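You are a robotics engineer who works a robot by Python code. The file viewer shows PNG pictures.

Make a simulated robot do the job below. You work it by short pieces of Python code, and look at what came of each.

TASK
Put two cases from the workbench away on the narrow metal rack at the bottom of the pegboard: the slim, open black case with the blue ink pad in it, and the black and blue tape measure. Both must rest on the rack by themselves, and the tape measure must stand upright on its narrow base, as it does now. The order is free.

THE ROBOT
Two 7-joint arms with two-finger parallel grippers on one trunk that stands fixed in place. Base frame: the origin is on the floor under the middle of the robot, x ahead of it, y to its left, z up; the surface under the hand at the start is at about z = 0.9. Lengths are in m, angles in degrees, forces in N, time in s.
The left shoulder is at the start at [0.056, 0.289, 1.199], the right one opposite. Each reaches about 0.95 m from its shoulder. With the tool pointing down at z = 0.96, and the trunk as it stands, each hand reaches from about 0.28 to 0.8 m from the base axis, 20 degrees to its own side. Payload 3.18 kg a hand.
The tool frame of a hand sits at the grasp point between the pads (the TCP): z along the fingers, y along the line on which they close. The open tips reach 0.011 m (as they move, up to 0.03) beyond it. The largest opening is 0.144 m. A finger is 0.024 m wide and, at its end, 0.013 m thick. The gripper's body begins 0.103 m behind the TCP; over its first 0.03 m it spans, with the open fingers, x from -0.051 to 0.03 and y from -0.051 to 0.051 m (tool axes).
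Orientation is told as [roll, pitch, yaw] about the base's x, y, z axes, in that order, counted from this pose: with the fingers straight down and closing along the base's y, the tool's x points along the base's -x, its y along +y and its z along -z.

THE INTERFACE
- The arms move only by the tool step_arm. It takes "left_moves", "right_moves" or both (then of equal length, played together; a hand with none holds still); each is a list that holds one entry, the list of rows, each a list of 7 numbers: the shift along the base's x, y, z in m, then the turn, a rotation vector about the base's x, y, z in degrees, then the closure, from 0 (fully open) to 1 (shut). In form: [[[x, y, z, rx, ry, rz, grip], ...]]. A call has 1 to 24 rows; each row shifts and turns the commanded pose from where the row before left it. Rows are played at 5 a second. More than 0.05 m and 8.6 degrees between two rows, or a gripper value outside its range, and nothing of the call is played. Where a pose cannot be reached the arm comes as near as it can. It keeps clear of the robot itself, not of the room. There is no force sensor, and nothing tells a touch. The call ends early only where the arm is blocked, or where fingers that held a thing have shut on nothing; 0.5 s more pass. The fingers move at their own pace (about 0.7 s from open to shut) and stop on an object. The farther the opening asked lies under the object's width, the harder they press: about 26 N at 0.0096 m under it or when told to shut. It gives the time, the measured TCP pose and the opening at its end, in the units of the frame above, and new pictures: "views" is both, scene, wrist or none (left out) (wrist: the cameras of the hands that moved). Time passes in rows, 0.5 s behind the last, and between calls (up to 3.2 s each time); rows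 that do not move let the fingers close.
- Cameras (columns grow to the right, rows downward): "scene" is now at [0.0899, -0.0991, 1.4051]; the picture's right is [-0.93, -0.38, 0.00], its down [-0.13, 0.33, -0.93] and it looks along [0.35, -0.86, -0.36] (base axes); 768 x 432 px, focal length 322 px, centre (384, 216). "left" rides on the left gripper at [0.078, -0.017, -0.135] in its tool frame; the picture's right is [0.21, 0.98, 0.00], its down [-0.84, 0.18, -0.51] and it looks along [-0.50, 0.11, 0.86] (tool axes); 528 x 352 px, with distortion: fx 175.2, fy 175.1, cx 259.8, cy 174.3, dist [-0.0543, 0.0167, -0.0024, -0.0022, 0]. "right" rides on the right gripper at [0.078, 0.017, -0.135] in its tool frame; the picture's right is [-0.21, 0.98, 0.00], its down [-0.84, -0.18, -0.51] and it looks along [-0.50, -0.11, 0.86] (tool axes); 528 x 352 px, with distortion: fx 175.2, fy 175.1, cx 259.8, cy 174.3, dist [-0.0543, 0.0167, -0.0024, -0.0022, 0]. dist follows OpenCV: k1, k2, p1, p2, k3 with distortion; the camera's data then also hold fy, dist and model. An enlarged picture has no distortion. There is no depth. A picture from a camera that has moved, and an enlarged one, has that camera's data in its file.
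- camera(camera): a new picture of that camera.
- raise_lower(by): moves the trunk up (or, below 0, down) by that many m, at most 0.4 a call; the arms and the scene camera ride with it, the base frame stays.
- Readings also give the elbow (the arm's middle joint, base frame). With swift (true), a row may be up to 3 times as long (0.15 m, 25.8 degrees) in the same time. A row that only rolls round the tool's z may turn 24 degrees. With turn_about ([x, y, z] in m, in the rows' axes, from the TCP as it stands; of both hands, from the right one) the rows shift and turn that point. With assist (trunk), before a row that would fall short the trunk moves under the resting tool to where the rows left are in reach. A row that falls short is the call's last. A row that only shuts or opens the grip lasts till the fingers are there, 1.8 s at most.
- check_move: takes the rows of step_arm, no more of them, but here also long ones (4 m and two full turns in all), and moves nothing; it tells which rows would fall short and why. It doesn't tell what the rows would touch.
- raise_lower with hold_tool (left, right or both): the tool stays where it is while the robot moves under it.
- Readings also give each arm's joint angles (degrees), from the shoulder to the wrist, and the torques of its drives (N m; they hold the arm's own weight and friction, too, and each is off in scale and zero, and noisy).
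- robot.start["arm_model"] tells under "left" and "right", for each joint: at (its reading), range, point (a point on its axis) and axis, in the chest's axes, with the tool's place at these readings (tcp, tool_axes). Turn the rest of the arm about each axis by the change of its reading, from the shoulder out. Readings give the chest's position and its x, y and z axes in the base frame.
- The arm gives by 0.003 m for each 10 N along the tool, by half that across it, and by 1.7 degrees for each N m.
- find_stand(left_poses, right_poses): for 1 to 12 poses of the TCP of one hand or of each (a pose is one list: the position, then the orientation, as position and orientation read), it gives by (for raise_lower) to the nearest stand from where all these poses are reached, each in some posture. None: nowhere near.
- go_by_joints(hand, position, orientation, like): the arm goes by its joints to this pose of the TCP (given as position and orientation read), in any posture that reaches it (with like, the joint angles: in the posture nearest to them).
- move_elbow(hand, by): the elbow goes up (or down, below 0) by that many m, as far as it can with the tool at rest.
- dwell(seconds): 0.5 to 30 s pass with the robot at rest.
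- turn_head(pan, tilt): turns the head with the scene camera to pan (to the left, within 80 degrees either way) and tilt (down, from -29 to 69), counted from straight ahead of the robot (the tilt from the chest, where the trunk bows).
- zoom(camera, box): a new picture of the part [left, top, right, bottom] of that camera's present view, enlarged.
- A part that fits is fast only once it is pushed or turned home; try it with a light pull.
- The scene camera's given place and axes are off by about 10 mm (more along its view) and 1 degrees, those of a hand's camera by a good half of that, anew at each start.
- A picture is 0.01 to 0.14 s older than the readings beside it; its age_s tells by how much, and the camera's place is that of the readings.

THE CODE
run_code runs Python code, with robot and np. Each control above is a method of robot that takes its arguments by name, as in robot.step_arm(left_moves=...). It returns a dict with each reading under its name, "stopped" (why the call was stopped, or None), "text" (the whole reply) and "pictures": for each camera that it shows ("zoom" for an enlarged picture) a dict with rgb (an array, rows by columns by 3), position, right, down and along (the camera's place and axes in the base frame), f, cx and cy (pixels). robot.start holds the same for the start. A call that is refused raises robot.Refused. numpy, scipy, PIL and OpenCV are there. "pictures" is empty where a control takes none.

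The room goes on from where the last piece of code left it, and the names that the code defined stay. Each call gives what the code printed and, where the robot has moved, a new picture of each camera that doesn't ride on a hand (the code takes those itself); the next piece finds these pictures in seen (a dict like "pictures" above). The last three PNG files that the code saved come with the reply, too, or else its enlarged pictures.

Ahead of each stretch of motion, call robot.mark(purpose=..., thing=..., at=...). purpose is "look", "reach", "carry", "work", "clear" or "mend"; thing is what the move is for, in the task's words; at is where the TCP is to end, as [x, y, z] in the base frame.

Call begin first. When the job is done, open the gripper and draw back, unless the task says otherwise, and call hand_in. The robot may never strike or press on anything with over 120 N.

Request:
begin()

```text
The code runs in /workdir/runs/start0.
t: 0.0
left_position: [0.3392, -0.0535, 1.4258]
left_orientation: [-0.2, -0.1, 0.1]
left_finger_gap: 0.1441
left_joint angles: [154.7, -5.8, -97.2, 54.3, -90.0, 149.6, -171.5]
left_joint torques: [10.04, 6.91, 4.08, -5.54, 0.0, -0.11, 0.04]
left_elbow: [0.2218, 0.2202, 1.5171]
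right_position: [0.3348, -0.365, 1.388]
right_orientation: [0.1, -0.1, -0.1]
right_finger_gap: 0.1439
right_joint angles: [3.1, 138.6, 38.3, 93.4, -92.9, 147.7, 153.2]
right_joint torques: [6.81, 8.54, 6.17, -7.38, 0.1, -0.1, 0.03]
right_elbow: [0.0732, -0.5146, 1.4859]
trunk travel left (down, up): [-0.279, 0.09]
chest position: [0.0363, -0.0007, 1.1998]
chest axes: [[0.9996, 0.0004, -0.0284], [-0.0004, 1.0, 0.0], [0.0284, 0.0, 0.9996]]
head pan, tilt: [-67.8, 20.9]
at 0 s; pictures: scene
```

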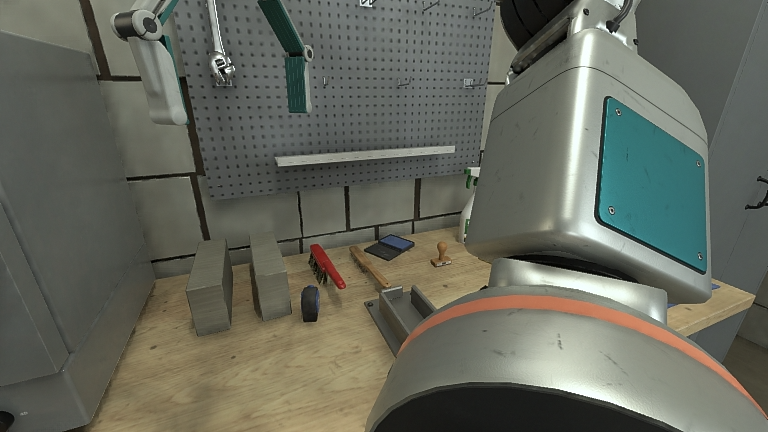

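```python
from PIL import Image
import json
print(robot.start.keys())
print(robot.start['text'])
print(robot.start['arm_model'])
def save(p,name):
    Image.fromarray(p['rgb']).save(name)
def info(p):
    return {k:(np.round(v,4).tolist() if not isinstance(v,str) else v) for k,v in p.items() if k!='rgb'}
S0=robot.start['pictures']['scene']
print(info(S0))
l=robot.camera(camera='left')['pictures']; r=robot.camera(camera='right')['pictures']
print(l.keys())
L0=l['left'];R0=r['right']
print(info(L0),info(R0))
save(L0,'l.png');save(R0,'r.png')
z=robot.zoom(camera='scene',box=[240,120,500,340])['pictures']['zoom']
print(info(z),z['rgb'].shape)
save(z,'z.png')
```

```text
dict_keys(['stopped', 'text', 't', 'left_position', 'left_orientation', 'left_finger_gap', 'left_joint angles', 'left_joint torques', 'left_elbow', 'right_position', 'right_orientation', 'right_finger_gap', 'right_joint angles', 'right_joint torques', 'right_elbow', 'trunk travel left (down, up)', 'chest position', 'chest axes', 'head pan, tilt', 'pictures', 'arm_model'])
t: 0.0
left_position: [0.3392, -0.0535, 1.4258]
left_orientation: [-0.2, -0.1, 0.1]
left_finger_gap: 0.1441
left_joint angles: [154.7, -5.8, -97.2, 54.3, -90.0, 149.6, -171.5]
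left_joint torques: [10.04, 6.91, 4.08, -5.54, 0.0, -0.11, 0.04]
left_elbow: [0.2218, 0.2202, 1.5171]
right_position: [0.3348, -0.365, 1.388]
right_orientation: [0.1, -0.1, -0.1]
right_finger_gap: 0.1439
right_joint angles: [3.1, 138.6, 38.3, 93.4, -92.9, 147.7, 153.2]
right_joint torques: [6.81, 8.54, 6.17, -7.38, 0.1, -0.1, 0.03]
right_elbow: [0.0732, -0.5146, 1.4859]
trunk travel left (down, up): [-0.279, 0.09]
chest position: [0.0363, -0.0007, 1.1998]
chest axes: [[0.9996, 0.0004, -0.0284], [-0.0004, 1.0, 0.0], [0.0284, 0.0, 0.9996]]
head pan, tilt: [-67.8, 20.9]
{'left': {'at': [154.68, -5.85, -97.18, 54.35, -89.96, 149.56, -171.52], 'range': [[-66.0, 170.0], [-23.0, 147.0], [-147.0, 147.0], [2.0, 144.0], [-164.0, 164.0], [-164.0, 164.0], [-172.0, 172.0]], 'point': [[0.02, 0.2156, 0.0], [0.02, 0.2886, 0.0], [0.0665, 0.2774, 0.0982], [0.1771, 0.2206, 0.3228], [0.2194, 0.1434, 0.392], [0.289, -0.0534, 0.4849], [0.2906, -0.0535, 0.4299]], 'axis': [[0.0, -1.0, 0.0], [-0.9039, 0.0, 0.4277], [-0.4255, 0.1019, -0.8992], [0.9023, 0.1244, -0.4128], [-0.3047, 0.8614, -0.4065], [0.1123, 0.8574, 0.5022], [-0.0285, 0.0016, 0.9996]], 'slides': [False, False, False, False, False, False, False], 'tcp': [0.2961, -0.0538, 0.234], 'tool_axes': [[-0.9996, -0.0013, -0.0285], [-0.0013, 1.0, -0.0016], [0.0285, -0.0016, -0.9996]]}, 'right': {'at': [3.12, 138.55, 38.29, 93.38, -92.94, 147.67, 153.23], 'range': [[-66.0, 170.0], [-23.0, 147.0], [-147.0, 147.0], [2.0, 144.0], [-164.0, 164.0], [-164.0, 164.0], [-172.0, 172.0]], 'point': [[0.02, -0.2156, 0.0], [0.02, -0.2886, 0.0], [0.0156, -0.3609, 0.0817], [0.029, -0.515, 0.2866], [0.1111, -0.4808, 0.3546], [0.2853, -0.3659, 0.4476], [0.287, -0.3658, 0.3926]], 'axis': [[0.0, -1.0, 0.0], [-0.9985, 0.0, -0.0543], [-0.0407, -0.6619, 0.7484], [-0.647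, 0.5883, 0.4851], [0.7625, 0.5027, 0.4073], [0.4064, 0.773, -0.487], [0.0301, 0.0015, -0.9995]], 'slides': [False, False, False, False, False, False, False], 'tcp': [0.2929, -0.3656, 0.1967], 'tool_axes': [[-0.9995, 0.0021, -0.0301], [0.0021, 1.0, 0.0015], [0.0301, 0.0015, -0.9995]]}}
{'position': [0.0899, -0.0991, 1.4051], 'right': [-0.9256, -0.3785, 0.0], 'down': [-0.1348, 0.3296, -0.9344], 'along': [0.3537, -0.8649, -0.3561], 'f': 322.0, 'cx': 384.0, 'cy': 216.0, 'age_s': 0.019}
dict_keys(['left'])
{'position': [0.262, -0.0692, 1.5598], 'right': [-0.2097, 0.9777, -0.0031], 'down': [0.8423, 0.1823, 0.5072], 'along': [0.4965, 0.1038, -0.8618], 'f': 175.2, 'cx': 259.8, 'cy': 174.3, 'fy': 175.1, 'dist': [-0.0543, 0.0167, -0.0024, -0.0022, 0.0], 'model': 'radial', 'age_s': 0.029} {'position': [0.257, -0.3508, 1.5248], 'right': [0.2104, 0.9776, 0.0018], 'down': [0.8414, -0.182, 0.5089], 'along': [0.4979, -0.1055, -0.8609], 'f': 175.2, 'cx': 259.8, 'cy': 174.3, 'fy': 175.1, 'dist': [-0.0543, 0.0167, -0.0024, -0.0022, 0.0], 'model': 'radial', 'age_s': 0.05}
{'position': [0.0899, -0.0991, 1.4051], 'right': [-0.9256, -0.3785, 0.0], 'down': [-0.1348, 0.3296, -0.9344], 'along': [0.3537, -0.8649, -0.3561], 'f': 632.2, 'cx': 411.5, 'cy': 188.5, 'age_s': 0.019} (432, 768, 3)
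at 0 s; pictures: l.png, r.png, z.png
```

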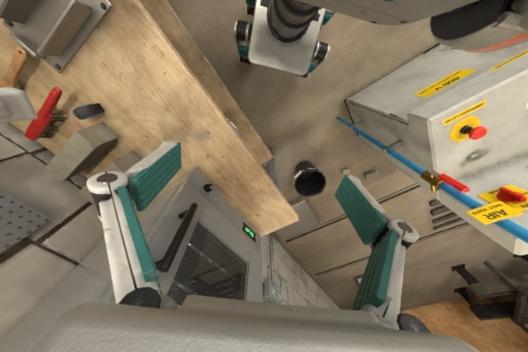

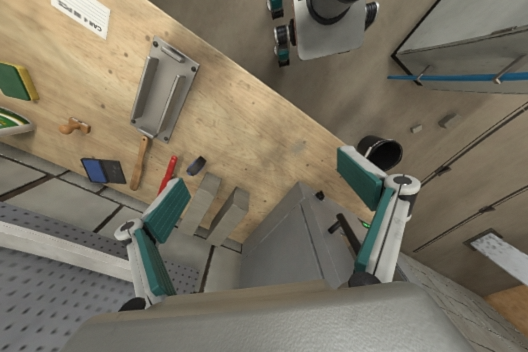

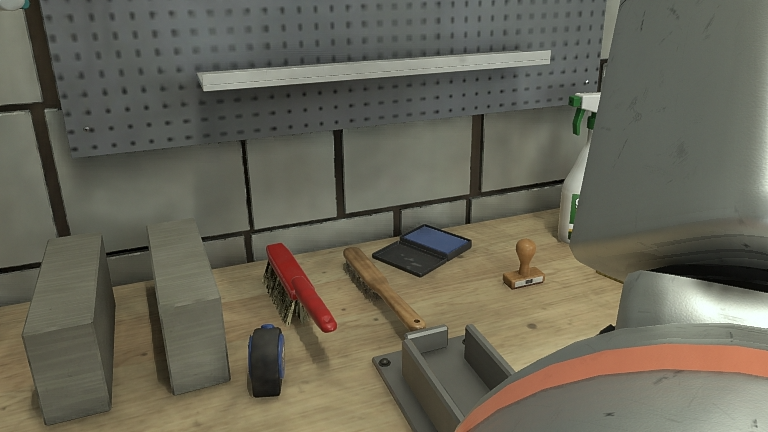

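```python
def zm(cam,box,name=None):
    z=robot.zoom(camera=cam,box=box)['pictures']['zoom']
    if name: save(z,name)
    print(name,info(z),z['rgb'].shape)
    return z
Zp=zm('scene',[345,222,435,272],'a.png')
Zt=zm('scene',[265,275,365,331],'b.png')
Zr=zm('scene',[265,105,465,217],'c.png')
```

```text
a.png {'position': [0.0899, -0.0991, 1.4051], 'right': [-0.9256, -0.3785, 0.0], 'down': [-0.1348, 0.3296, -0.9344], 'along': [0.3537, -0.8649, -0.3561], 'f': 2747.4, 'cx': 332.8, 'cy': -48.5, 'age_s': 0.019} (432, 768, 3)
b.png {'position': [0.0899, -0.0991, 1.4051], 'right': [-0.9256, -0.3785, 0.0], 'down': [-0.1348, 0.3296, -0.9344], 'along': [0.3537, -0.8649, -0.3561], 'f': 2472.7, 'cx': 913.9, 'cy': -452.2, 'age_s': 0.019} (432, 768, 3)
c.png {'position': [0.0899, -0.0991, 1.4051], 'right': [-0.9256, -0.3785, 0.0], 'down': [-0.1348, 0.3296, -0.9344], 'along': [0.3537, -0.8649, -0.3561], 'f': 1236.3, 'cx': 457.0, 'cy': 427.2, 'age_s': 0.019} (432, 768, 3)
at 0 s; pictures: a.png, b.png, c.png
```

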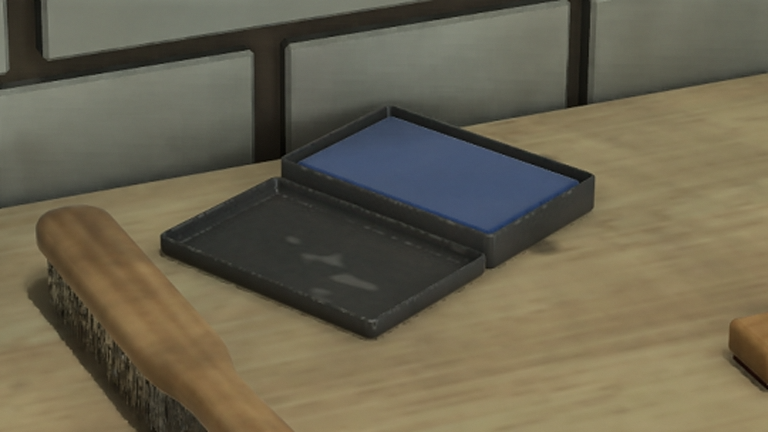

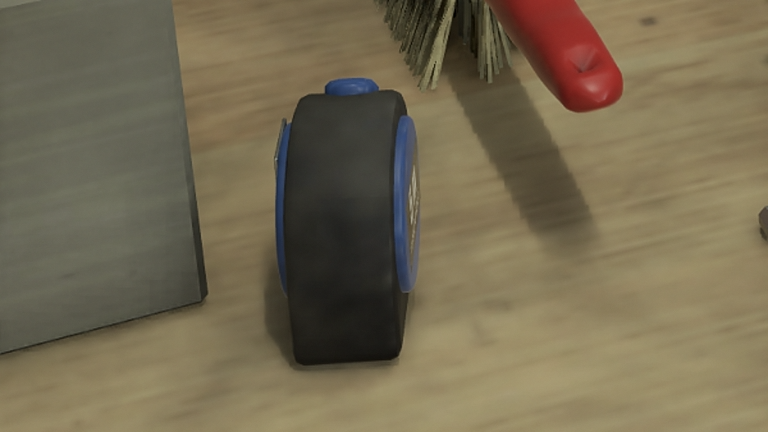

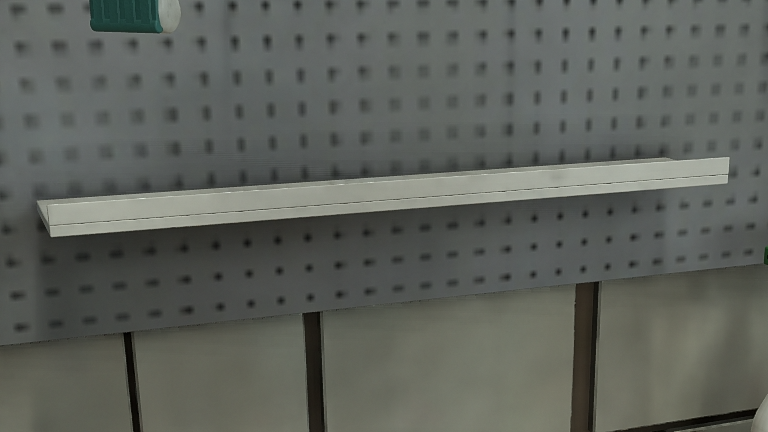

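```python
Rp=zm('right',[60,140,150,200],'a.png')
Rt=zm('right',[150,135,240,195],'b.png')
Rr=zm('right',[0,180,210,320],'c.png')
```

```text
a.png {'position': [0.257, -0.3508, 1.5248], 'right': [0.2104, 0.9776, 0.0018], 'down': [0.8414, -0.182, 0.5089], 'along': [0.4979, -0.1055, -0.8609], 'f': 965.0, 'cx': 1142.1, 'cy': 197.9, 'age_s': 0.05} (354, 528, 3)
b.png {'position': [0.257, -0.3508, 1.5248], 'right': [0.2104, 0.9776, 0.0018], 'down': [0.8414, -0.182, 0.5089], 'along': [0.4979, -0.1055, -0.8609], 'f': 1007.6, 'cx': 641.8, 'cy': 230.4, 'age_s': 0.05} (354, 528, 3)
c.png {'position': [0.257, -0.3508, 1.5248], 'right': [0.2104, 0.9776, 0.0018], 'down': [0.8414, -0.182, 0.5089], 'along': [0.4979, -0.1055, -0.8609], 'f': 420.7, 'cx': 644.3, 'cy': -14.0, 'age_s': 0.05} (354, 528, 3)
at 0 s; pictures: a.png, b.png, c.png
```

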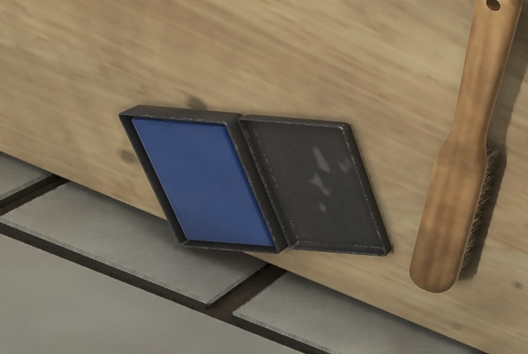

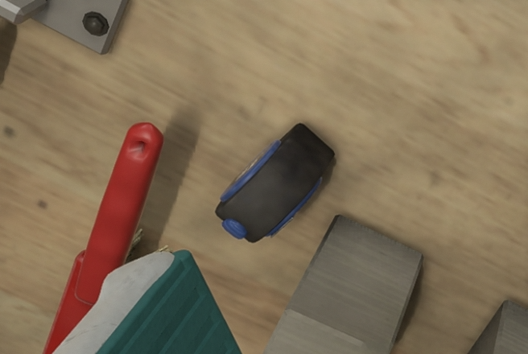

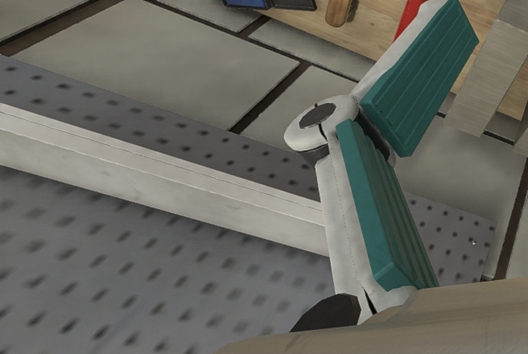

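```python
import cv2
np.set_printoptions(precision=4,suppress=True,linewidth=150)
def ray(p,uv):
    u,v=uv
    if 'dist' in p and p.get('dist') is not None and np.any(p['dist']):
        K=np.array([[p['f'],0,p['cx']],[0,p.get('fy',p['f']),p['cy']],[0,0,1.]])
        x,y=cv2.undistortPoints(np.array([[[u,v]]],float),K,np.array(p['dist'],float))[0,0]
    else:
        x=(u-p['cx'])/p['f'];y=(v-p['cy'])/p['f']
    d=np.array(p['right'])*x+np.array(p['down'])*y+np.array(p['along'])
    return np.array(p['position'],float),d/np.linalg.norm(d)
def onz(p,uv,z):
    o,d=ray(p,uv);return o+d*(z-o[2])/d[2]
def tri(obs):
    A=np.zeros((3,3));b=np.zeros(3);rs=[ray(*x) for x in obs]
    for o,d in rs:
        M=np.eye(3)-np.outer(d,d);A+=M;b+=M@o
    X=np.linalg.solve(A,b)
    return X,[round(float(np.linalg.norm(np.cross(X-o,d))),4) for o,d in rs]
def proj(p,X):
    X=np.atleast_2d(X)-np.array(p['position'])
    c=np.stack([X@np.array(p['right']),X@np.array(p['down']),X@np.array(p['along'])],1)
    if 'dist' in p and p.get('dist') is not None and np.any(p['dist']):
        K=np.array([[p['f'],0,p['cx']],[0,p.get('fy',p['f']),p['cy']],[0,0,1.]])
        return cv2.projectPoints(c,np.zeros(3),np.zeros(3),K,np.array(p['dist'],float))[0][:,0]
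    return c[:,:2]/c[:,2:]*p['f']+[p['cx'],p['cy']]
pairs={'base near outer':((594,175),(120,114)),'base far outer':((389,105),(181,246)),'base far hinge':((281,159),(279,253)),'base near hinge':((492,236),(237,121)),
'lid near outer':((372,323),(348,124)),'lid far outer':((161,236),(387,253))}
for k,(a,b) in pairs.items():
    print(k,*tri([(Zp,a),(Rp,b)]))
print('tape button',*tri([(Zt,(352,84)),(Rt,(233,229))]))
print('red hole',*tri([(Zt,(585,62)),(Rt,(141,146))]))
print('block corner',*tri([(Zt,(205,299)),(Rt,(337,214))]))
print('tape base',*tri([(Zt,(398,358)),(Rt,(301,123))]))
```

```text
base near outer [ 0.3968 -1.1433  0.8875] [0.0026, 0.0026]
base far outer [ 0.5071 -1.1821  0.8864] [0.0022, 0.0022]
base far hinge [ 0.5299 -1.1105  0.8863] [0.0015, 0.0015]
base near hinge [ 0.4166 -1.0589  0.8932] [0.0046, 0.0046]
lid near outer [ 0.4403 -0.9901  0.8833] [0.0025, 0.0025]
lid far outer [ 0.5506 -1.0317  0.8814] [0.0011, 0.0011]
tape button [ 0.5382 -0.6931  0.9362] [0.0005, 0.0005]
red hole [ 0.4626 -0.7183  0.9482] [0.0002, 0.0002]
block corner [ 0.576  -0.652   0.8663] [0.0007, 0.0007]
tape base [ 0.4992 -0.6507  0.8661] [0.0003, 0.0003]
at 0 s; pictures: none, as the robot has not moved
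```

```python
Zr1=zm('scene',[262,142,326,178],'a.png')
Zr2=zm('scene',[410,132,474,168],'b.png')
Rr1=zm('right',[0,205,135,295],'c.png')
```

```text
a.png {'position': [0.0899, -0.0991, 1.4051], 'right': [-0.9256, -0.3785, 0.0], 'down': [-0.1348, 0.3296, -0.9344], 'along': [0.3537, -0.8649, -0.3561], 'f': 3863.5, 'cx': 1464.0, 'cy': 888.0, 'age_s': 0.019} (432, 768, 3)
b.png {'position': [0.0899, -0.0991, 1.4051], 'right': [-0.9256, -0.3785, 0.0], 'down': [-0.1348, 0.3296, -0.9344], 'along': [0.3537, -0.8649, -0.3561], 'f': 3863.5, 'cx': -312.0, 'cy': 1008.0, 'age_s': 0.019} (432, 768, 3)
c.png {'position': [0.257, -0.3508, 1.5248], 'right': [0.2104, 0.9776, 0.0018], 'down': [0.8414, -0.182, 0.5089], 'along': [0.4979, -0.1055, -0.8609], 'f': 652.0, 'cx': 997.5, 'cy': -118.2, 'age_s': 0.05} (354, 528, 3)
at 0 s; pictures: a.png, b.png, c.png
```

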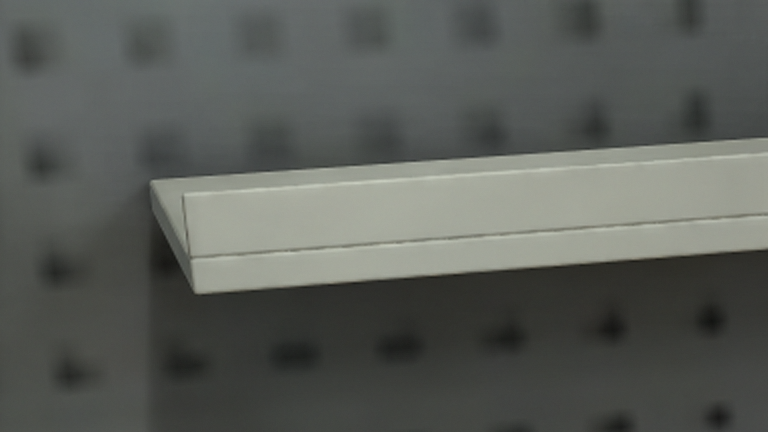

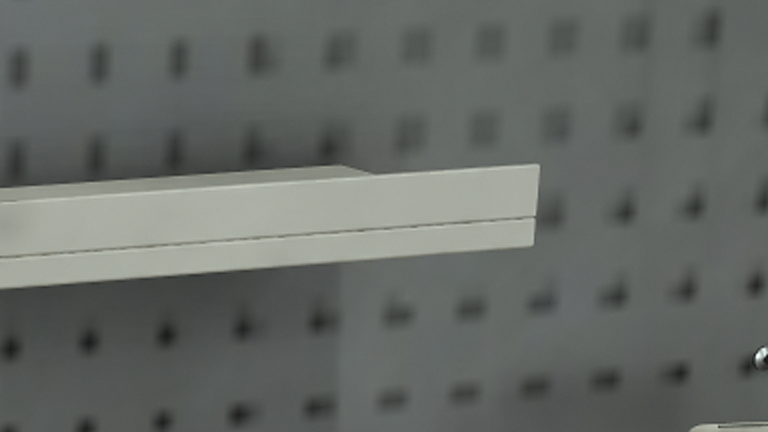

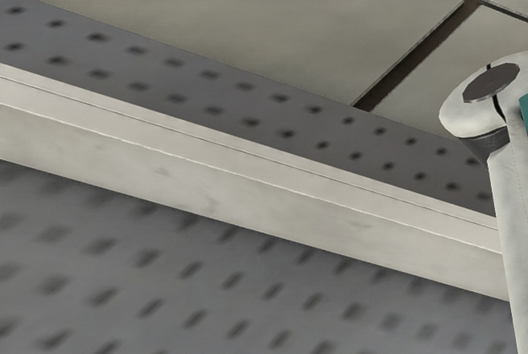

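```python
def plane(o1,o2):
    o,d1=ray(*o1);_,d2=ray(*o2);n=np.cross(d1,d2);return o,n/np.linalg.norm(n)
def hit(ob,pl):
    o,d=ray(*ob);return o+d*((pl[0]-o)@pl[1])/(d@pl[1])
lines={'lip top':((184,194),(540,164),(0,103),(498,255)),'seam':((191,257),(536,216),(0,77),(496,229)),'bottom':((196,293),(534,245),(0,63),(495,215)),'back':((151,181),(340,165),(0,159),(505,300))}
for k,(a,b,c,d) in lines.items():
    pl=plane((Rr1,c),(Rr1,d))
    A=hit((Zr1,a),pl);B=hit((Zr2,b),pl)
    print(k,A,B,np.linalg.norm(B-A),np.degrees(np.arctan2(*(A-B)[[1,0]])))
for z in (1.15,1.2,1.22):
  for k,(a,b,c,d) in lines.items():
    A=onz(Zr1,a,z);B=onz(Zr2,b,z)
    print(z,k,A,B,np.linalg.norm(B-A),np.degrees(np.arctan2(*(A-B)[[1,0]])))
```

```text
lip top [ 0.6946 -0.8046  1.2388] [ 0.2803 -1.1843  1.2435] 0.5619624665517234 42.50547347379061
seam [ 0.6889 -0.7979  1.226 ] [ 0.2819 -1.1937  1.2277] 0.5677344127705721 44.20250057124888
bottom [ 0.6863 -0.795   1.2185] [ 0.2828 -1.1989  1.2188] 0.5709173545795967 45.030491599342625
back [ 0.7632 -0.8732  1.2252] [ 0.3546 -1.2665  1.2275] 0.5671765591963459 43.90695060040116
1.15 lip top [ 1.0176 -1.1814  1.15  ] [ 0.3904 -1.8119  1.15  ] 0.8892435858982282 45.15008859571503
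1.15 seam [ 0.9432 -1.0945  1.15  ] [ 0.3661 -1.6735  1.15  ] 0.8174763706705083 45.091658000630396
1.15 bottom [ 0.9053 -1.0506  1.15  ] [ 0.354  -1.6051  1.15  ] 0.7819362165622795 45.17323167314903
1.15 back [ 1.0448 -1.1969  1.15  ] [ 0.4702 -1.7761  1.15  ] 0.815958874358786 45.22964086099791
1.2 lip top [ 0.8357 -0.9693  1.2   ] [ 0.3315 -1.4761  1.2   ] 0.7149504487170779 45.15008859571504
1.2 seam [ 0.776  -0.8994  1.2   ] [ 0.312  -1.3649  1.2   ] 0.6572497202058849 45.0916580006304
1.2 bottom [ 0.7455 -0.8641  1.2   ] [ 0.3023 -1.3099  1.2   ] 0.6286754920302763 45.17323167314903
1.2 back [ 0.8577 -0.9817  1.2   ] [ 0.3956 -1.4474  1.2   ] 0.6560296555507134 45.2296408609979
1.22 lip top [ 0.763  -0.8844  1.22  ] [ 0.3079 -1.3419  1.22  ] 0.645233193844618 45.15008859571504
1.22 seam [ 0.7091 -0.8214  1.22  ] [ 0.2903 -1.2415  1.22  ] 0.5931590600200355 45.09165800063039
1.22 bottom [ 0.6815 -0.7895  1.22  ] [ 0.2816 -1.1919  1.22  ] 0.5673712022174753 45.17323167314904
1.22 back [ 0.7828 -0.8956  1.22  ] [ 0.3658 -1.316   1.22  ] 0.5920579680274844 45.229640860997904
at 0 s; pictures: none, as the robot has not moved
```

```python
Zb=zm('scene',[170,222,380,340],'a.png')
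Lb=zm('left',[10,80,160,185],'b.png')
Rb=zm('right',[125,140,275,250],'c.png')
```

```text
a.png {'position': [0.0899, -0.0991, 1.4051], 'right': [-0.9256, -0.3785, 0.0], 'down': [-0.1348, 0.3296, -0.9344], 'along': [0.3537, -0.8649, -0.3561], 'f': 1177.5, 'cx': 782.6, 'cy': -21.7, 'age_s': 0.019} (432, 768, 3)
b.png {'position': [0.262, -0.0692, 1.5598], 'right': [-0.2097, 0.9777, -0.0031], 'down': [0.8423, 0.1823, 0.5072], 'along': [0.4965, 0.1038, -0.8618], 'f': 567.8, 'cx': 845.1, 'cy': 315.1, 'age_s': 0.029} (354, 528, 3)
c.png {'position': [0.257, -0.3508, 1.5248], 'right': [0.2104, 0.9776, 0.0018], 'down': [0.8414, -0.182, 0.5089], 'along': [0.4979, -0.1055, -0.8609], 'f': 546.3, 'cx': 456.5, 'cy': 108.8, 'age_s': 0.05} (354, 528, 3)
at 0 s; pictures: a.png, b.png, c.png
```

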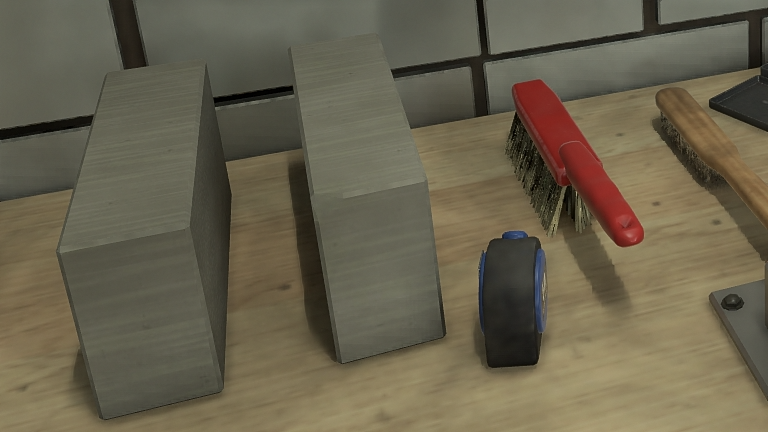

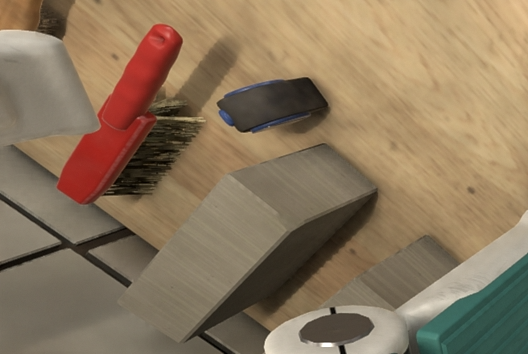

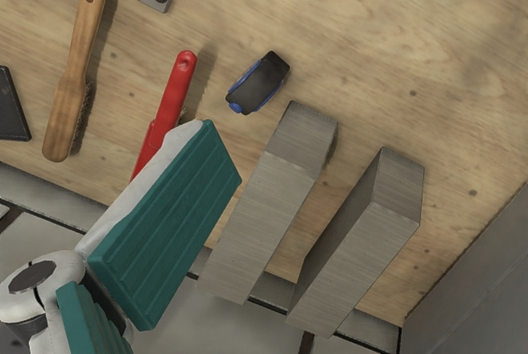

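```python
s2=np.sqrt(.5)
U=np.array([s2,s2,0]);W=np.array([s2,-s2,0]);Z=np.array([0,0,1.])
def uw(X): X=np.array(X);return np.stack([X@U,X@W,X@Z],-1)
def xyz(u,w,z): return u*U+w*W+z*Z
pts={'blk bot R':[(Zb,(445,335)),(Rb,(291,100)),(Lb,(326,143))],
'blk bot L':[(Zb,(339,362)),(Rb,(338,123)),(Lb,(377,190))],
'blk top R':[(Zb,(426,181)),(Rb,(264,152)),(Lb,(228,173))],
'blk top L':[(Zb,(312,200)),(Rb,(317,177)),(Lb,(292,226))],
'blk far top L':[(Zb,(290,44)),(Rb,(243,305)),(Lb,(184,343))],
'blk far top R':[(Zb,(378,34)),(Rb,(195,288)),(Lb,(118,303))],
'button':[(Zt,(352,84)),(Rt,(233,229)),(Lb,(225,117))],
'tape base R':[(Zt,(398,358)),(Rt,(301,123)),(Lb,(311,77))],
'tape base L':[(Zt,(297,364)),(Rt,(336,155)),(Lb,(329,107))],
'hole':[(Zt,(585,62)),(Rt,(141,146)),(Lb,(162,36))]}
for k,v in pts.items():
    X,e=tri(v);print(k,X,uw(X),e)
for k,(a,b) in pairs.items():
    h=0.88 if 'base' in k else 0.874
    print(k,uw(onz(Zp,a,h)),uw(onz(Rp,b,h)))
print('wall bottom',uw(onz(Zp,(0,208),.866)),uw(onz(Zp,(767,74),.866)),uw(onz(Zb,(0,202),.866)))

from scipy.spatial.transform import Rotation as Rot
from scipy.optimize import least_squares
AM=robot.start['arm_model']['right']
R00=np.diag([-1.,1,-1])
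def rpy2R(o): return Rot.from_euler('xyz',o,degrees=True).as_matrix()@R00
def R2rpy(R): return Rot.from_matrix(R@R00.T).as_euler('xyz',degrees=True)
def fk(q,cp,ca):
    C=np.array(ca).T;cp=np.array(cp)
    R=np.eye(3);t=np.zeros(3);P=[]
    for i in range(7):
        p=np.array(AM['point'][i]);a=np.array(AM['axis'][i]);a=a/np.linalg.norm(a)
        P.append(cp+C@(R@p+t))
        Ri=Rot.from_rotvec(a*np.radians(q[i]-AM['at'][i])).as_matrix()
        t=t+R@(p-Ri@p);R=R@Ri
    return cp+C@(R@np.array(AM['tcp'])+t),C@R@np.array(AM['tool_axes']).T,np.array(P)
st=robot.start
p,R,P=fk(st['right_joint angles'],st['chest position'],st['chest axes']);print(p,R2rpy(R));print(P)
p,R,P=fk([0,0,0,2,0,0,0],st['chest position'],st['chest axes']);print(p,R2rpy(R));print(P)
p,R,P=fk([0,0,0,90,0,0,0],st['chest position'],st['chest axes']);print(p,R);print(P)
```

```text
blk bot R [ 0.5627 -0.6419  0.8789] [-0.056   0.8518  0.8789] [0.0039, 0.007, 0.0089]
blk bot L [ 0.6101 -0.591   0.8805] [0.0135 0.8493 0.8805] [0.0045, 0.007, 0.0087]
blk top R [ 0.5608 -0.6397  1.0044] [-0.0558  0.8488  1.0044] [0.0039, 0.0068, 0.0082]
blk top L [ 0.6065 -0.5892  1.0081] [0.0122 0.8455 1.0081] [0.0059, 0.0069, 0.0087]
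blk far top L [ 0.7903 -0.7592  1.0114] [0.022  1.0956 1.0114] [0.0035, 0.0084, 0.0111]
blk far top R [ 0.7492 -0.8144  1.0066] [-0.0461  1.1056  1.0066] [0.002, 0.0079, 0.0091]
button [ 0.5267 -0.6826  0.9461] [-0.1102  0.8551  0.9461] [0.0035, 0.0066, 0.0082]
tape base R [ 0.4883 -0.6414  0.8771] [-0.1083  0.7988  0.8771] [0.003, 0.0073, 0.0089]
tape base L [ 0.5173 -0.6272  0.8775] [-0.0777  0.8093  0.8775] [0.0029, 0.0065, 0.0077]
hole [ 0.4532 -0.7078  0.9565] [-0.1801  0.821   0.9565] [0.0025, 0.007, 0.0087]
base near outer [-0.5387  1.1036  0.88  ] [-0.5304  1.0968  0.88  ]
base far outer [-0.4857  1.208   0.88  ] [-0.479   1.2022  0.88  ]
base far hinge [-0.4172  1.1726  0.88  ] [-0.4123  1.1672  0.88  ]
base near hinge [-0.4711  1.0674  0.88  ] [-0.4573  1.0565  0.88  ]
lid near outer [-0.3984  1.0273  0.874 ] [-0.3909  1.0202  0.874 ]
lid far outer [-0.3461  1.1327  0.874 ] [-0.3422  1.1268  0.874 ]
wall bottom [-0.2946  1.2012  0.866 ] [-0.6856  1.1988  0.866 ] [0.2739 1.2009 0.866 ]
[ 0.3346 -0.3658  1.388 ] [ 0.0644 -0.029  -0.0519]
[[ 0.0564 -0.2163  1.1992]
 [ 0.0564 -0.2893  1.1992]
 [ 0.0544 -0.3615  1.2811]
 [ 0.0737 -0.5154  1.4857]
 [ 0.1577 -0.4811  1.5512]
 [ 0.3345 -0.366   1.639 ]
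 [ 0.3345 -0.3659  1.584 ]]
[ 0.0497 -0.2896  0.2473] [-0.0072 -0.3645  0.0149]
[[ 0.0564 -0.2163  1.1992]
 [ 0.0564 -0.2893  1.1992]
 [ 0.0533 -0.2893  1.0901]
 [ 0.0773 -0.2893  0.8345]
 [ 0.0467 -0.2893  0.7268]
 [ 0.0482 -0.2894  0.4983]
 [ 0.0485 -0.2895  0.4433]]
[ 0.6632 -0.2893  0.7864] [[-0.0285 -0.0002  0.9996]
 [ 0.      1.      0.0003]
 [-0.9996  0.     -0.0285]]
[[ 0.0564 -0.2163  1.1992]
 [ 0.0564 -0.2893  1.1992]
 [ 0.0533 -0.2893  1.0901]
 [ 0.0773 -0.2893  0.8345]
 [ 0.1839 -0.2893  0.8001]
 [ 0.4123 -0.2893  0.7936]
 [ 0.4673 -0.2893  0.792 ]]
at 0 s; pictures: none, as the robot has not moved
```

```python
def Rtool(head,dip,roll=0):
    # fingers point along heading, dipped below the horizontal; roll 0: camera on top
    h,d=np.radians([head,dip])
    z=np.array([np.cos(h)*np.cos(d),np.sin(h)*np.cos(d),-np.sin(d)])
    x=np.array([np.cos(h)*np.sin(d),np.sin(h)*np.sin(d),np.cos(d)])
    R=np.stack([x,np.cross(z,x),z],1)
    return R@Rot.from_euler('z',roll,degrees=True).as_matrix()
def fs(*poses):
    r=robot.find_stand(right_poses=[list(map(float,p))+list(map(float,R2rpy(R))) for p,R in poses]);return r['text']
base_c=xyz(-0.472,1.128,0.885);mid=xyz(-0.435,1.11,0.885);lid_c=xyz(-0.40,1.09,0.885)
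print(base_c,mid,lid_c)
for nm,p in (('base',base_c),('mid',mid),('lid',lid_c)):
    for dip in (15,25,35,45,60):
        print(nm,dip,fs((p,Rtool(-109,dip))))
for dip in (10,20,30,40,50):
    print('rack',dip,fs((xyz(-0.15,1.09,1.27),Rtool(-45,dip))))
for dip in (20,30,40,50,60):
    print('tape',dip,fs((xyz(-0.10,0.84,0.91),Rtool(-60,dip))))
```

```text
[ 0.4639 -1.1314  0.885 ] [ 0.4773 -1.0925  0.885 ] [ 0.4879 -1.0536  0.885 ]
base 15 by: None
base 25 by: None
base 35 by: None
base 45 by: None
base 60 by: None
mid 15 by: None
mid 25 by: None
mid 35 by: None
mid 45 by: None
mid 60 by: None
lid 15 by: None
lid 25 by: None
lid 35 by: None
lid 45 by: None
lid 60 by: None
rack 10 by: 0.0
rack 20 by: 0.0
rack 30 by: 0.0
rack 40 by: None
rack 50 by: None
tape 20 by: 0.0
tape 30 by: 0.0
tape 40 by: 0.0
tape 50 by: 0.0
tape 60 by: 0.0
at 0 s; pictures: scene
```

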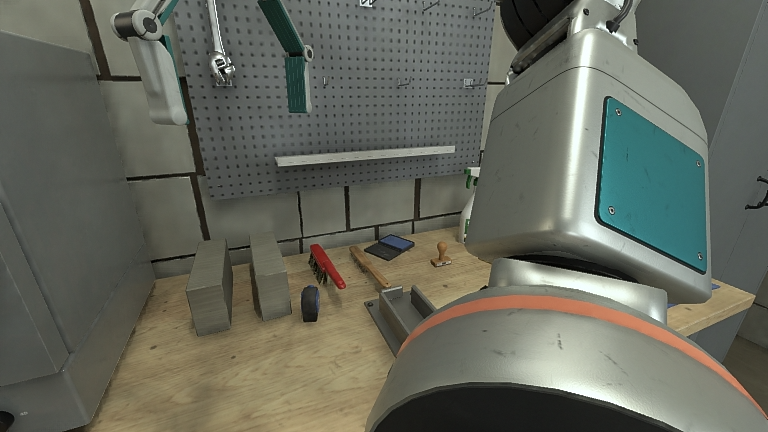

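```python
import time
def fsb(*poses):
    return robot.find_stand(right_poses=[list(map(float,p))+list(map(float,R2rpy(R))) for p,R in poses])['by']
t0=time.time()
for head in (-109,-90,-70):
  for dip in (15,30,45):
    out=[]
    for y in (-0.97,-1.0,-1.03,-1.06,-1.09,-1.12,-1.15):
        b=fsb((np.array([0.48,y,0.885]),Rtool(head,dip)));out.append((y,b))
        if b is None:break
    print(head,dip,out)
print(time.time()-t0)
```

```text
-109 15 [(-0.97, -0.2), (-1.0, -0.2), (-1.03, -0.2), (-1.06, None)]
-109 30 [(-0.97, -0.2), (-1.0, -0.2), (-1.03, -0.2), (-1.06, None)]
-109 45 [(-0.97, -0.2), (-1.0, -0.2), (-1.03, None)]
-90 15 [(-0.97, -0.2), (-1.0, -0.2), (-1.03, -0.2), (-1.06, -0.2), (-1.09, -0.2), (-1.12, None)]
-90 30 [(-0.97, -0.2), (-1.0, -0.2), (-1.03, -0.2), (-1.06, -0.2), (-1.09, -0.2), (-1.12, None)]
-90 45 [(-0.97, -0.2), (-1.0, -0.2), (-1.03, -0.2), (-1.06, None)]
-70 15 [(-0.97, -0.1), (-1.0, -0.2), (-1.03, -0.2), (-1.06, -0.2), (-1.09, -0.2), (-1.12, -0.2), (-1.15, None)]
-70 30 [(-0.97, -0.2), (-1.0, -0.2), (-1.03, -0.2), (-1.06, -0.2), (-1.09, -0.2), (-1.12, None)]
-70 45 [(-0.97, -0.2), (-1.0, -0.2), (-1.03, -0.2), (-1.06, -0.2), (-1.09, None)]
6.191196441650391
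at 0 s; pictures: scene
```

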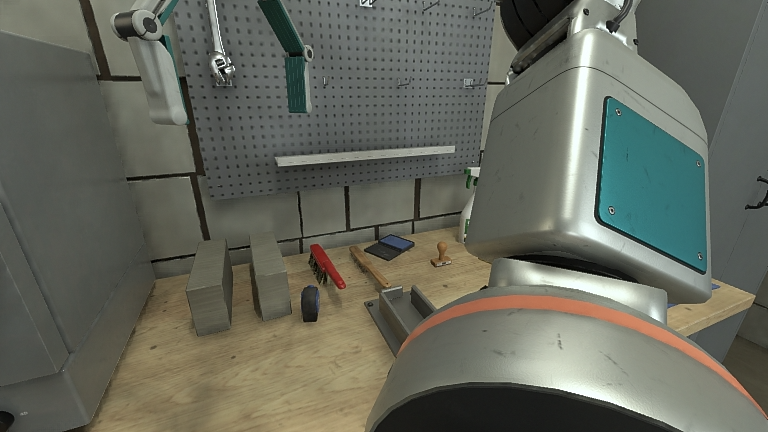

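```python
res=[]
for head,el in [(-90,0),(-75,0),(-60,0),(-45,0),(-20,0),(0,0),(-60,-20),(-60,-40),(-90,-30),(-20,-30),(-60,20),(-60,40),(-90,30),(-110,0)]:
    R=Rtool(head,-el);d=R[:,2];o=np.array([0.15,-0.289,1.0])
    lo,hi=0.7,1.3;bb=None
    for i in range(8):
        m=(lo+hi)/2;b=fsb((o+d*m,R))
        if b is None:hi=m
        else:lo=m;bb=b
    wp=o+d*(lo-0.251);res.append((head,el,wp,bb));print(head,el,wp,bb)
```

```text
code11:7: UserWarning: Gimbal lock detected. Setting third angle to zero since it is not possible to uniquely determine all angles.
  m=(lo+hi)/2;b=fsb((o+d*m,R))
-90 0 [ 0.15  -0.956  1.   ] -0.2
-75 0 [ 0.3232 -0.9355  1.    ] -0.2
-60 0 [ 0.4858 -0.8707  1.    ] -0.2
-45 0 [ 0.6282 -0.7672  1.    ] -0.2
-20 0 [ 0.7878 -0.5211  1.    ] -0.2
0 0 [ 0.8287 -0.289   1.    ] -0.2
-60 -20 [ 0.4678 -0.8394  0.7687] -0.2
-60 -40 [ 0.41   -0.7393  0.5637] -0.2
-90 -30 [ 0.15   -0.8707  0.6642] -0.2
-20 -30 [ 0.7061 -0.4914  0.6583] -0.2
-60 20 [ 0.4634 -0.8318  1.2281] -0.2
-60 40 [ 0.4288 -0.7719  1.4679] 0.0
-90 30 [ 0.15   -0.9255  1.3675] 0.0
-110 0 [-0.0813 -0.9246  1.    ] -0.1
at 0 s; pictures: scene
```

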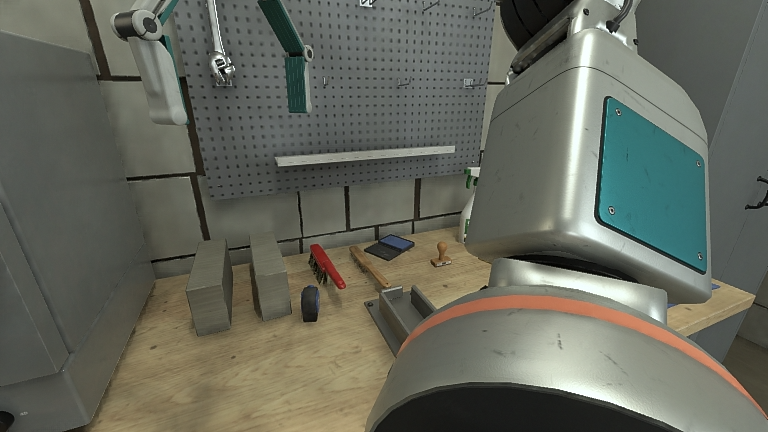

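```python
import warnings;warnings.filterwarnings('ignore')
Pw=np.array([r[2] for r in res if r[3]==-0.2])
s=least_squares(lambda v:np.linalg.norm(Pw-v[:3],axis=1)-v[3],[0.15,-0.289,1,0.66]);print(s.x,s.fun)
p0=np.array(st['right_position']);Rs0=rpy2R(st['right_orientation'])
def row(pa,Ra,pb,Rb,g): return list(map(float,np.r_[pb-pa,np.degrees(Rot.from_matrix(Rb@Ra.T).as_rotvec()),g]))
sh=np.array([0.0564,-0.2893,1.1992])
for roll in (180,0):
  for r_ in (0.66,0.68,0.69,0.70):
    R=Rtool(-60,20,roll);wp=sh+r_*Rtool(-60,0)[:,2];p=wp+0.251*R[:,2]
    print(roll,r_,robot.check_move(right_moves=[[row(p0,Rs0,p,R,0)]])['text'])
```

```text
[ 0.1636 -0.2895  0.9874  0.6655] [ 0.0012  0.     -0.0009  0.001   0.0003 -0.0003 -0.0001 -0.0004 -0.0004  0.0004 -0.0008]
180 0.66 right hand would fall short: row 1 (row 1: joint 5, 7 at its end (1 is at the shoulder); short by 0.203 m and 24.0 degrees; another posture of the arm reaches the last pose; with assist the robot looks for a place from which the rows are in reach)
180 0.68 right hand would fall short: row 1 (row 1: joint 1, 5, 7 at its end (1 is at the shoulder); short by 0.21 m and 24.0 degrees; another posture of the arm reaches the last pose; with assist the robot looks for a place from which the rows are in reach)
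180 0.69 right hand would fall short: row 1 (row 1: joint 1, 7 at its end (1 is at the shoulder); short by 0.22 m and 24.0 degrees; another posture of the arm reaches the last pose; with assist the robot looks for a place from which the rows are in reach)
180 0.7 right hand would fall short: row 1 (row 1: joint 1, 7 at its end (1 is at the shoulder); short by 0.225 m and 25.0 degrees; another posture of the arm reaches the last pose; with assist the robot looks for a place from which the rows are in reach)
0 0.66 every row is in reach
0 0.68 every row is in reach
0 0.69 every row is in reach
0 0.7 right hand would fall short: row 1 (row 1: joint 1 at its end (1 is at the shoulder); short by 0.006 m and 1.0 degrees; another posture of the arm reaches the last pose; with assist the robot looks for a place from which the rows are in reach)
at 0 s; pictures: scene
```

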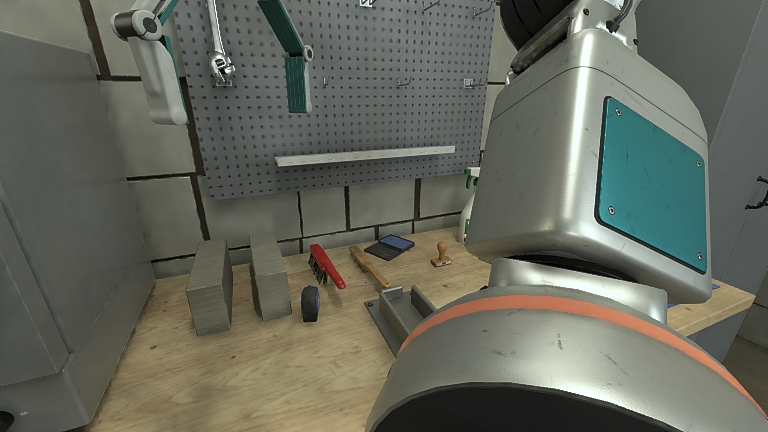

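```python
for uv in [(150,0),(240,62),(335,137)]: print('edge',uw(onz(R0,uv,0.87)))
for uv in [(153,37),(198,65),(168,142),(130,124)]: print('jig',uw(onz(R0,uv,0.876)),onz(R0,uv,0.876))
for uv in [(300,182),(243,243)]: print('cab',uw(onz(R0,uv,0.87)))
for uv in [(157,278),(90,425)]: print('cab s',uw(onz(S0,uv,0.87)))
Rj=zm('right',[95,25,275,145],'a.png')
Zj=zm('scene',[340,230,500,320],'b.png')
lo=np.array(AM['range'])[:,0];hi=np.array(AM['range'])[:,1]
CP0,CA0=st['chest position'],st['chest axes']
def ik(p,R,q0,cp=CP0,ca=CA0,ez=None,reg=1e-4):
    q0=np.clip(np.array(q0,float),lo+1e-3,hi-1e-3)
    def f(q):
        pp,RR,P=fk(q,cp,ca)
        r=np.r_[(pp-p)*10,Rot.from_matrix(RR@R.T).as_rotvec()*3,(q-q0)*reg]
        if ez is not None:r=np.r_[r,(P[3][2]-ez)*1]
        return r
    s=least_squares(f,q0,bounds=(lo,hi));return s.x,np.linalg.norm(s.fun[:6])
tape=xyz(-0.104,0.84,0.91);Rg=Rtool(-64,32)
pre=tape-0.12*Rg[:,2]+0.05*Z
rng=np.random.default_rng(0)
for ez in (1.1,1.2,1.3,1.38):
    sols=[]
    for i in range(14):
        q,e=ik(pre,Rg,rng.uniform(lo,hi),ez=ez)
        if e<5e-3 and not any(np.abs(q-x).max()<8 for x in sols): sols.append(q)
    for q in sols: print(ez,q.round(0),fk(q,CP0,CA0)[2][3])
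```

```text
edge [-0.4186  0.4453  0.87  ]
edge [-0.1333  0.4392  0.87  ]
edge [0.3002 0.4533 0.87  ]
jig [-0.3854  0.5229  0.876 ] [ 0.0973 -0.6422  0.876 ]
jig [-0.2415  0.5182  0.876 ] [ 0.1956 -0.5372  0.876 ]
jig [-0.2388  0.8228  0.876 ] [ 0.413  -0.7507  0.876 ]
jig [-0.3841  0.8313  0.876 ] [ 0.3162 -0.8594  0.876 ]
cab [0.318  0.6905 0.87  ]
cab [0.3125 1.1908 0.87  ]
cab s [0.3081 1.203  0.87  ]
cab s [0.3103 0.6905 0.87  ]
a.png {'position': [0.257, -0.3508, 1.5248], 'right': [0.2104, 0.9776, 0.0018], 'down': [0.8414, -0.182, 0.5089], 'along': [0.4979, -0.1055, -0.8609], 'f': 496.8, 'cx': 482.6, 'cy': 437.2, 'age_s': 0.05} (354, 528, 3)
b.png {'position': [0.0899, -0.0991, 1.4051], 'right': [-0.9256, -0.3785, 0.0], 'down': [-0.1348, 0.3296, -0.9344], 'along': [0.3537, -0.8649, -0.3561], 'f': 1545.4, 'cx': 211.2, 'cy': -67.2, 'age_s': 0.019} (432, 768, 3)
1.1 [ 36.  71. -35. 132. 126. 162.  22.] [ 0.1544 -0.6271  1.1005]
1.1 [  36.   71.  -35.  132.   92. -162.  -13.] [ 0.1544 -0.6271  1.1005]
1.2 [  95.   78. -102.  132.  157.  142.   56.] [ 0.164  -0.6384  1.199 ]
1.2 [  94.   78. -101.  132.   88. -142.  -13.] [ 0.1639 -0.6385  1.1984]
1.2 [ -66.  104.   57.  132.   87. -137.  -12.] [ 0.1681 -0.636   1.2268]
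1.3 [ -40.  114.   25.  132.   85. -122.  -11.] [ 0.1837 -0.6164  1.3006]
1.3 [ 134.   70. -147.  132.   86. -127.  -11.] [ 0.1784 -0.6249  1.2765]
1.38 [ -31.  129.    9.  132.   82. -104.   -8.] [ 0.2084 -0.5678  1.3804]
1.38 [ -31.  129.    9.  132. -163.  104.  107.] [ 0.2085 -0.5674  1.3808]
at 0 s; pictures: a.png, b.png
```

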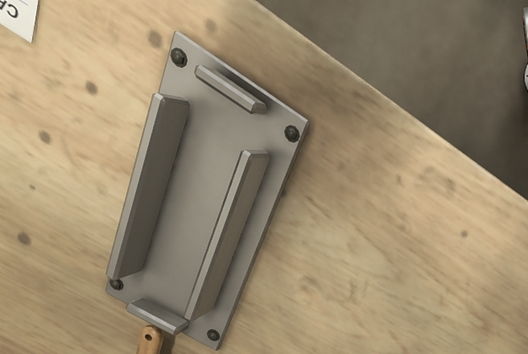

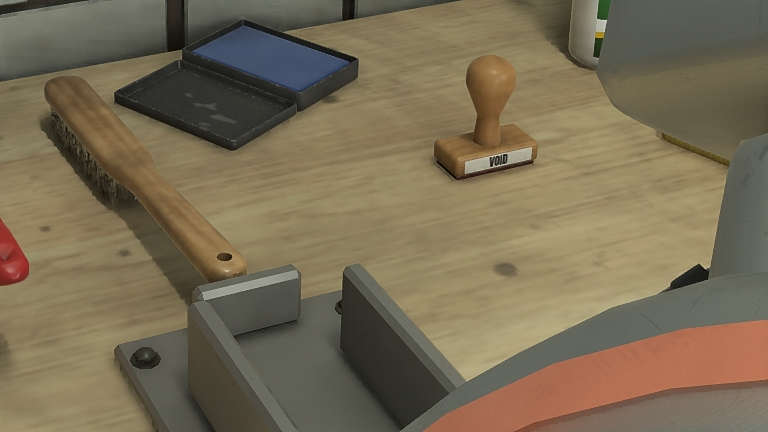

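```python
Rg=Rtool(-64,32);pre=tape-0.07*Rg[:,2]+0.10*Z
CP2=np.array([0.1636-0.019,-0.0007,0.9874+0.006]);CA2=Rot.from_euler('y',20,degrees=True).as_matrix().T
seq=[('pre',pre,Rg,CP0,CA0,1.08),('grasp',tape,Rg,CP0,CA0,1.05),('lift',xyz(-0.13,0.9,1.2),Rtool(-58,32),CP0,CA0,1.15),('rack',xyz(-0.15,1.095,1.265),Rtool(-52,32),CP0,CA0,1.27),
('back',xyz(-0.2,0.93,1.28),Rtool(-65,32),CP0,CA0,1.25),('padpre',np.array([0.49,-0.98,1.0]),Rtool(-95,32),CP2,CA2,1.06),('pad',np.array([0.477,-1.08,0.89]),Rtool(-98,30),CP2,CA2,1.03),('padrack',xyz(-0.32,1.06,1.26),Rtool(-45,35),CP0,CA0,1.28)]
for q in ([36,71,-35,132,126,162,22],[36,71,-35,132,92,-162,-13]):
    first=None
    for nm,p,R,cp,ca,ez in seq:
        q,e=ik(p,R,q,cp,ca,ez);print(nm,q.round(0),round(e,4),uw(fk(q,cp,ca)[2][3]))
        if first is None:first=q
    q0=np.array(st['right_joint angles'])
    for s in np.linspace(0,1,9):
        p,R,P=fk(q0+(first-q0)*s,CP0,CA0);d=(pre-p0)/np.linalg.norm(pre-p0)
        print('   ',s,p,uw(p),R[:,2],round(np.linalg.norm(np.cross(p-p0,d)),3))
```

```text
pre [ 28.  68. -19. 127. 133. 152.  19.] 0.0 [-0.3355  0.5446  1.08  ]
grasp [ 14.  66. -23. 112. 149. 114.  53.] 0.0 [-0.351   0.521   1.0499]
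lift [ 52.  74. -20. 105. 164. 127.  13.] 0.0 [-0.3349  0.564   1.15  ]
rack [ 88.  50. -20.  44. 164.  87.  -7.] 0.0114 [-0.1825  0.6091  1.2134]
back [ 80.  76. -39.  92. 164. 128.   5.] 0.0062 [-0.3336  0.5684  1.2015]
padpre [ 97.  84. -50.  70. 164. 115.  24.] 0.0065 [-0.2994  0.6187  0.9935]
pad [ 75.  74. -24.  44. 164.  86.  35.] 0.0095 [-0.2589  0.641   0.946 ]
padrack [ 81.  59.   8.  49. 164.  95. -39.] 0.0171 [-0.257   0.5979  1.1974]
    0.0 [ 0.3346 -0.3658  1.388 ] [-0.022   0.4953  1.388 ] [ 0.0005  0.0012 -1.    ] 0.001
    0.125 [ 0.2582 -0.3226  1.3864] [-0.0455  0.4107  1.3864] [-0.3324  0.4561 -0.8255] 0.072
    0.25 [ 0.1946 -0.3174  1.4452] [-0.0868  0.362   1.4452] [-0.6175  0.6986 -0.3613] 0.105
    0.375 [ 0.1652 -0.3793  1.5228] [-0.1514  0.385   1.5228] [-0.7725  0.5991  0.2103] 0.153
    0.5 [ 0.1845 -0.5015  1.5635] [-0.2241  0.4851  1.5635] [-0.7399  0.1778  0.6487] 0.245
    0.625 [ 0.253  -0.639   1.5247] [-0.2729  0.6308  1.5247] [-0.5138 -0.3882  0.765 ] 0.316
    0.75 [ 0.3524 -0.7291  1.3996] [-0.2664  0.7647  1.3996] [-0.1604 -0.8432  0.5131] 0.306
    0.875 [ 0.4468 -0.723   1.2215] [-0.1953  0.8272  1.2215] [ 0.187  -0.9823  0.0095] 0.192
    1.0 [ 0.4944 -0.6142  1.0471] [-0.0847  0.7839  1.0471] [ 0.3717 -0.7622 -0.5299] 0.0
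pre [  28.   68.  -19.  127.   80. -152.  -34.] 0.0 [-0.3355  0.5446  1.0801]
grasp [  15.   66.  -23.  112.   45. -114.  -51.] 0.0 [-0.351   0.5211  1.0501]
lift [  52.   74.  -20.  105.   73. -127.  -77.] 0.0 [-0.3348  0.564   1.1499]
rack [ 110.   61.  -82.   45.   68.  -76. -123.] 0.0 [-0.2413  0.5948  1.2691]
back [ 127.   80.  -96.   92.   81. -118.  -80.] 0.0 [-0.3604  0.5488  1.2497]
padpre [ 170.   84. -132.   70.   68. -110.  -76.] 0.005 [-0.3095  0.6085  1.0279]
pad [ 149.   77. -142.   45.   68.  -75.  -81.] 0.0 [-0.2717  0.6335  1.0299]
padrack [ 149.   77. -128.   50.   92.  -68. -147.] 0.0 [-0.3591  0.543   1.2801]
    0.0 [ 0.3346 -0.3658  1.388 ] [-0.022   0.4953  1.388 ] [ 0.0005  0.0012 -1.    ] 0.001
    0.125 [ 0.4109 -0.3717  1.3614] [0.0277 0.5534 1.3614] [ 0.2757  0.2606 -0.9252] 0.063
    0.25 [ 0.4853 -0.3455  1.3847] [0.0988 0.5874 1.3847] [ 0.5403  0.5868 -0.6031] 0.145
    0.375 [ 0.5461 -0.3637  1.4484] [0.129  0.6433 1.4484] [ 0.7446  0.6618 -0.0868] 0.218
    0.5 [ 0.5933 -0.4604  1.4773] [0.094  0.7451 1.4773] [0.8887 0.3421 0.3051] 0.279
    0.625 [ 0.6183 -0.5841  1.4057] [0.0242 0.8502 1.4057] [ 0.9416 -0.1687  0.2911] 0.292
    0.75 [ 0.6021 -0.6549  1.2552] [-0.0373  0.8888  1.2552] [ 0.8346 -0.5473 -0.0621] 0.217
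    0.875 [ 0.5456 -0.652   1.1145] [-0.0752  0.8468  1.1145] [ 0.5807 -0.6993 -0.4166] 0.092
    1.0 [ 0.4944 -0.6142  1.0471] [-0.0847  0.7839  1.0471] [ 0.3717 -0.7622 -0.5299] 0.0
at 0 s; pictures: none, as the robot has not moved
```

```python
q0=np.array(st['right_joint angles'])
for (u_,w_,z_) in [(-0.08,0.77,1.13),(-0.08,0.77,1.2)]:
  for head,dip in [(-64,35),(-55,45),(-64,50),(-50,35)]:
    for ez in (1.12,1.2):
        p1=xyz(u_,w_,z_);R1=Rtool(head,dip)
        q,e=ik(p1,R1,[28,68,-19,127,80,-140,-34],ez=ez)
        d=(p1-p0)/np.linalg.norm(p1-p0)
        PP=np.array([fk(q0+(q-q0)*s,CP0,CA0)[0] for s in np.linspace(0,1,21)])
        print(z_,head,dip,ez,q.round(0),round(e,3),np.linalg.norm(np.cross(PP-p0,d),axis=1).max().round(3),uw(PP).max(0))
def chk(poses,p=None,R=None):
    rows=[]
    for pb,Rb_ in poses:
        rows.append(row(p,R,pb,Rb_,0.5));p,R=pb,Rb_
    return robot.check_move(right_moves=[rows])['text']
print(chk([(s[1],s[2]) for s in seq[:5]],p0,Rs0))
```

```text
1.13 -64 35 1.12 [  66.   76.  -48.  127.  111. -164.  -18.] 0.014 0.304 [0.0913 0.8782 1.5435]
1.13 -64 35 1.2 [  85.   79.  -70.  127.  106. -154.  -22.] 0.0 0.294 [0.065  0.8802 1.5284]
1.13 -55 45 1.12 [  43.   71.  -14.  124.  117. -164.  -34.] 0.002 0.322 [0.1125 0.8687 1.5855]
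1.13 -55 45 1.2 [  77.   83.  -55.  124.  105. -138.  -46.] 0.0 0.303 [0.0713 0.871  1.5535]
1.13 -64 50 1.12 [  71.   76.  -45.  118.  127. -164.  -20.] 0.011 0.34 [0.0798 0.8944 1.5914]
1.13 -64 50 1.2 [  83.   78.  -59.  118.  122. -155.  -26.] 0.0 0.334 [0.0635 0.897  1.5792]
1.13 -50 35 1.12 [  26.   74.   -2.  132.   90. -142.  -54.] 0.0 0.284 [0.1373 0.8391 1.5357]
1.13 -50 35 1.2 [  60.   87.  -43.  132.   87. -126.  -53.] 0.0 0.263 [0.101  0.8391 1.5059]
1.2 -64 35 1.12 [ 106.   77.  -81.  123.  121. -164.  -18.] 0.023 0.304 [0.0413 0.8842 1.5758]
1.2 -64 35 1.2 [ 108.   77.  -83.  123.  122. -164.  -18.] 0.008 0.303 [0.0385 0.8847 1.5745]
1.2 -55 45 1.12 [  78.   77.  -43.  119.  127. -164.  -32.] 0.014 0.336 [0.0726 0.8742 1.6232]
1.2 -55 45 1.2 [  80.   77.  -45.  119.  128. -164.  -32.] 0.0 0.336 [0.0704 0.8749 1.6229]
1.2 -64 50 1.12 [ 110.   75.  -78.  113.  136. -164.  -21.] 0.02 0.345 [0.0338 0.9037 1.6137]
1.2 -64 50 1.2 [ 111.   75.  -79.  113.  136. -164.  -21.] 0.007 0.345 [0.0325 0.9041 1.6129]
1.2 -50 35 1.12 [  48.   71.  -11.  128.  112. -164.  -42.] 0.005 0.311 [0.1097 0.8456 1.6091]
1.2 -50 35 1.2 [  73.   82.  -43.  128.  102. -141.  -52.] 0.0 0.292 [0.0819 0.8435 1.5814]
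every row is in reach
at 0 s; pictures: scene
```

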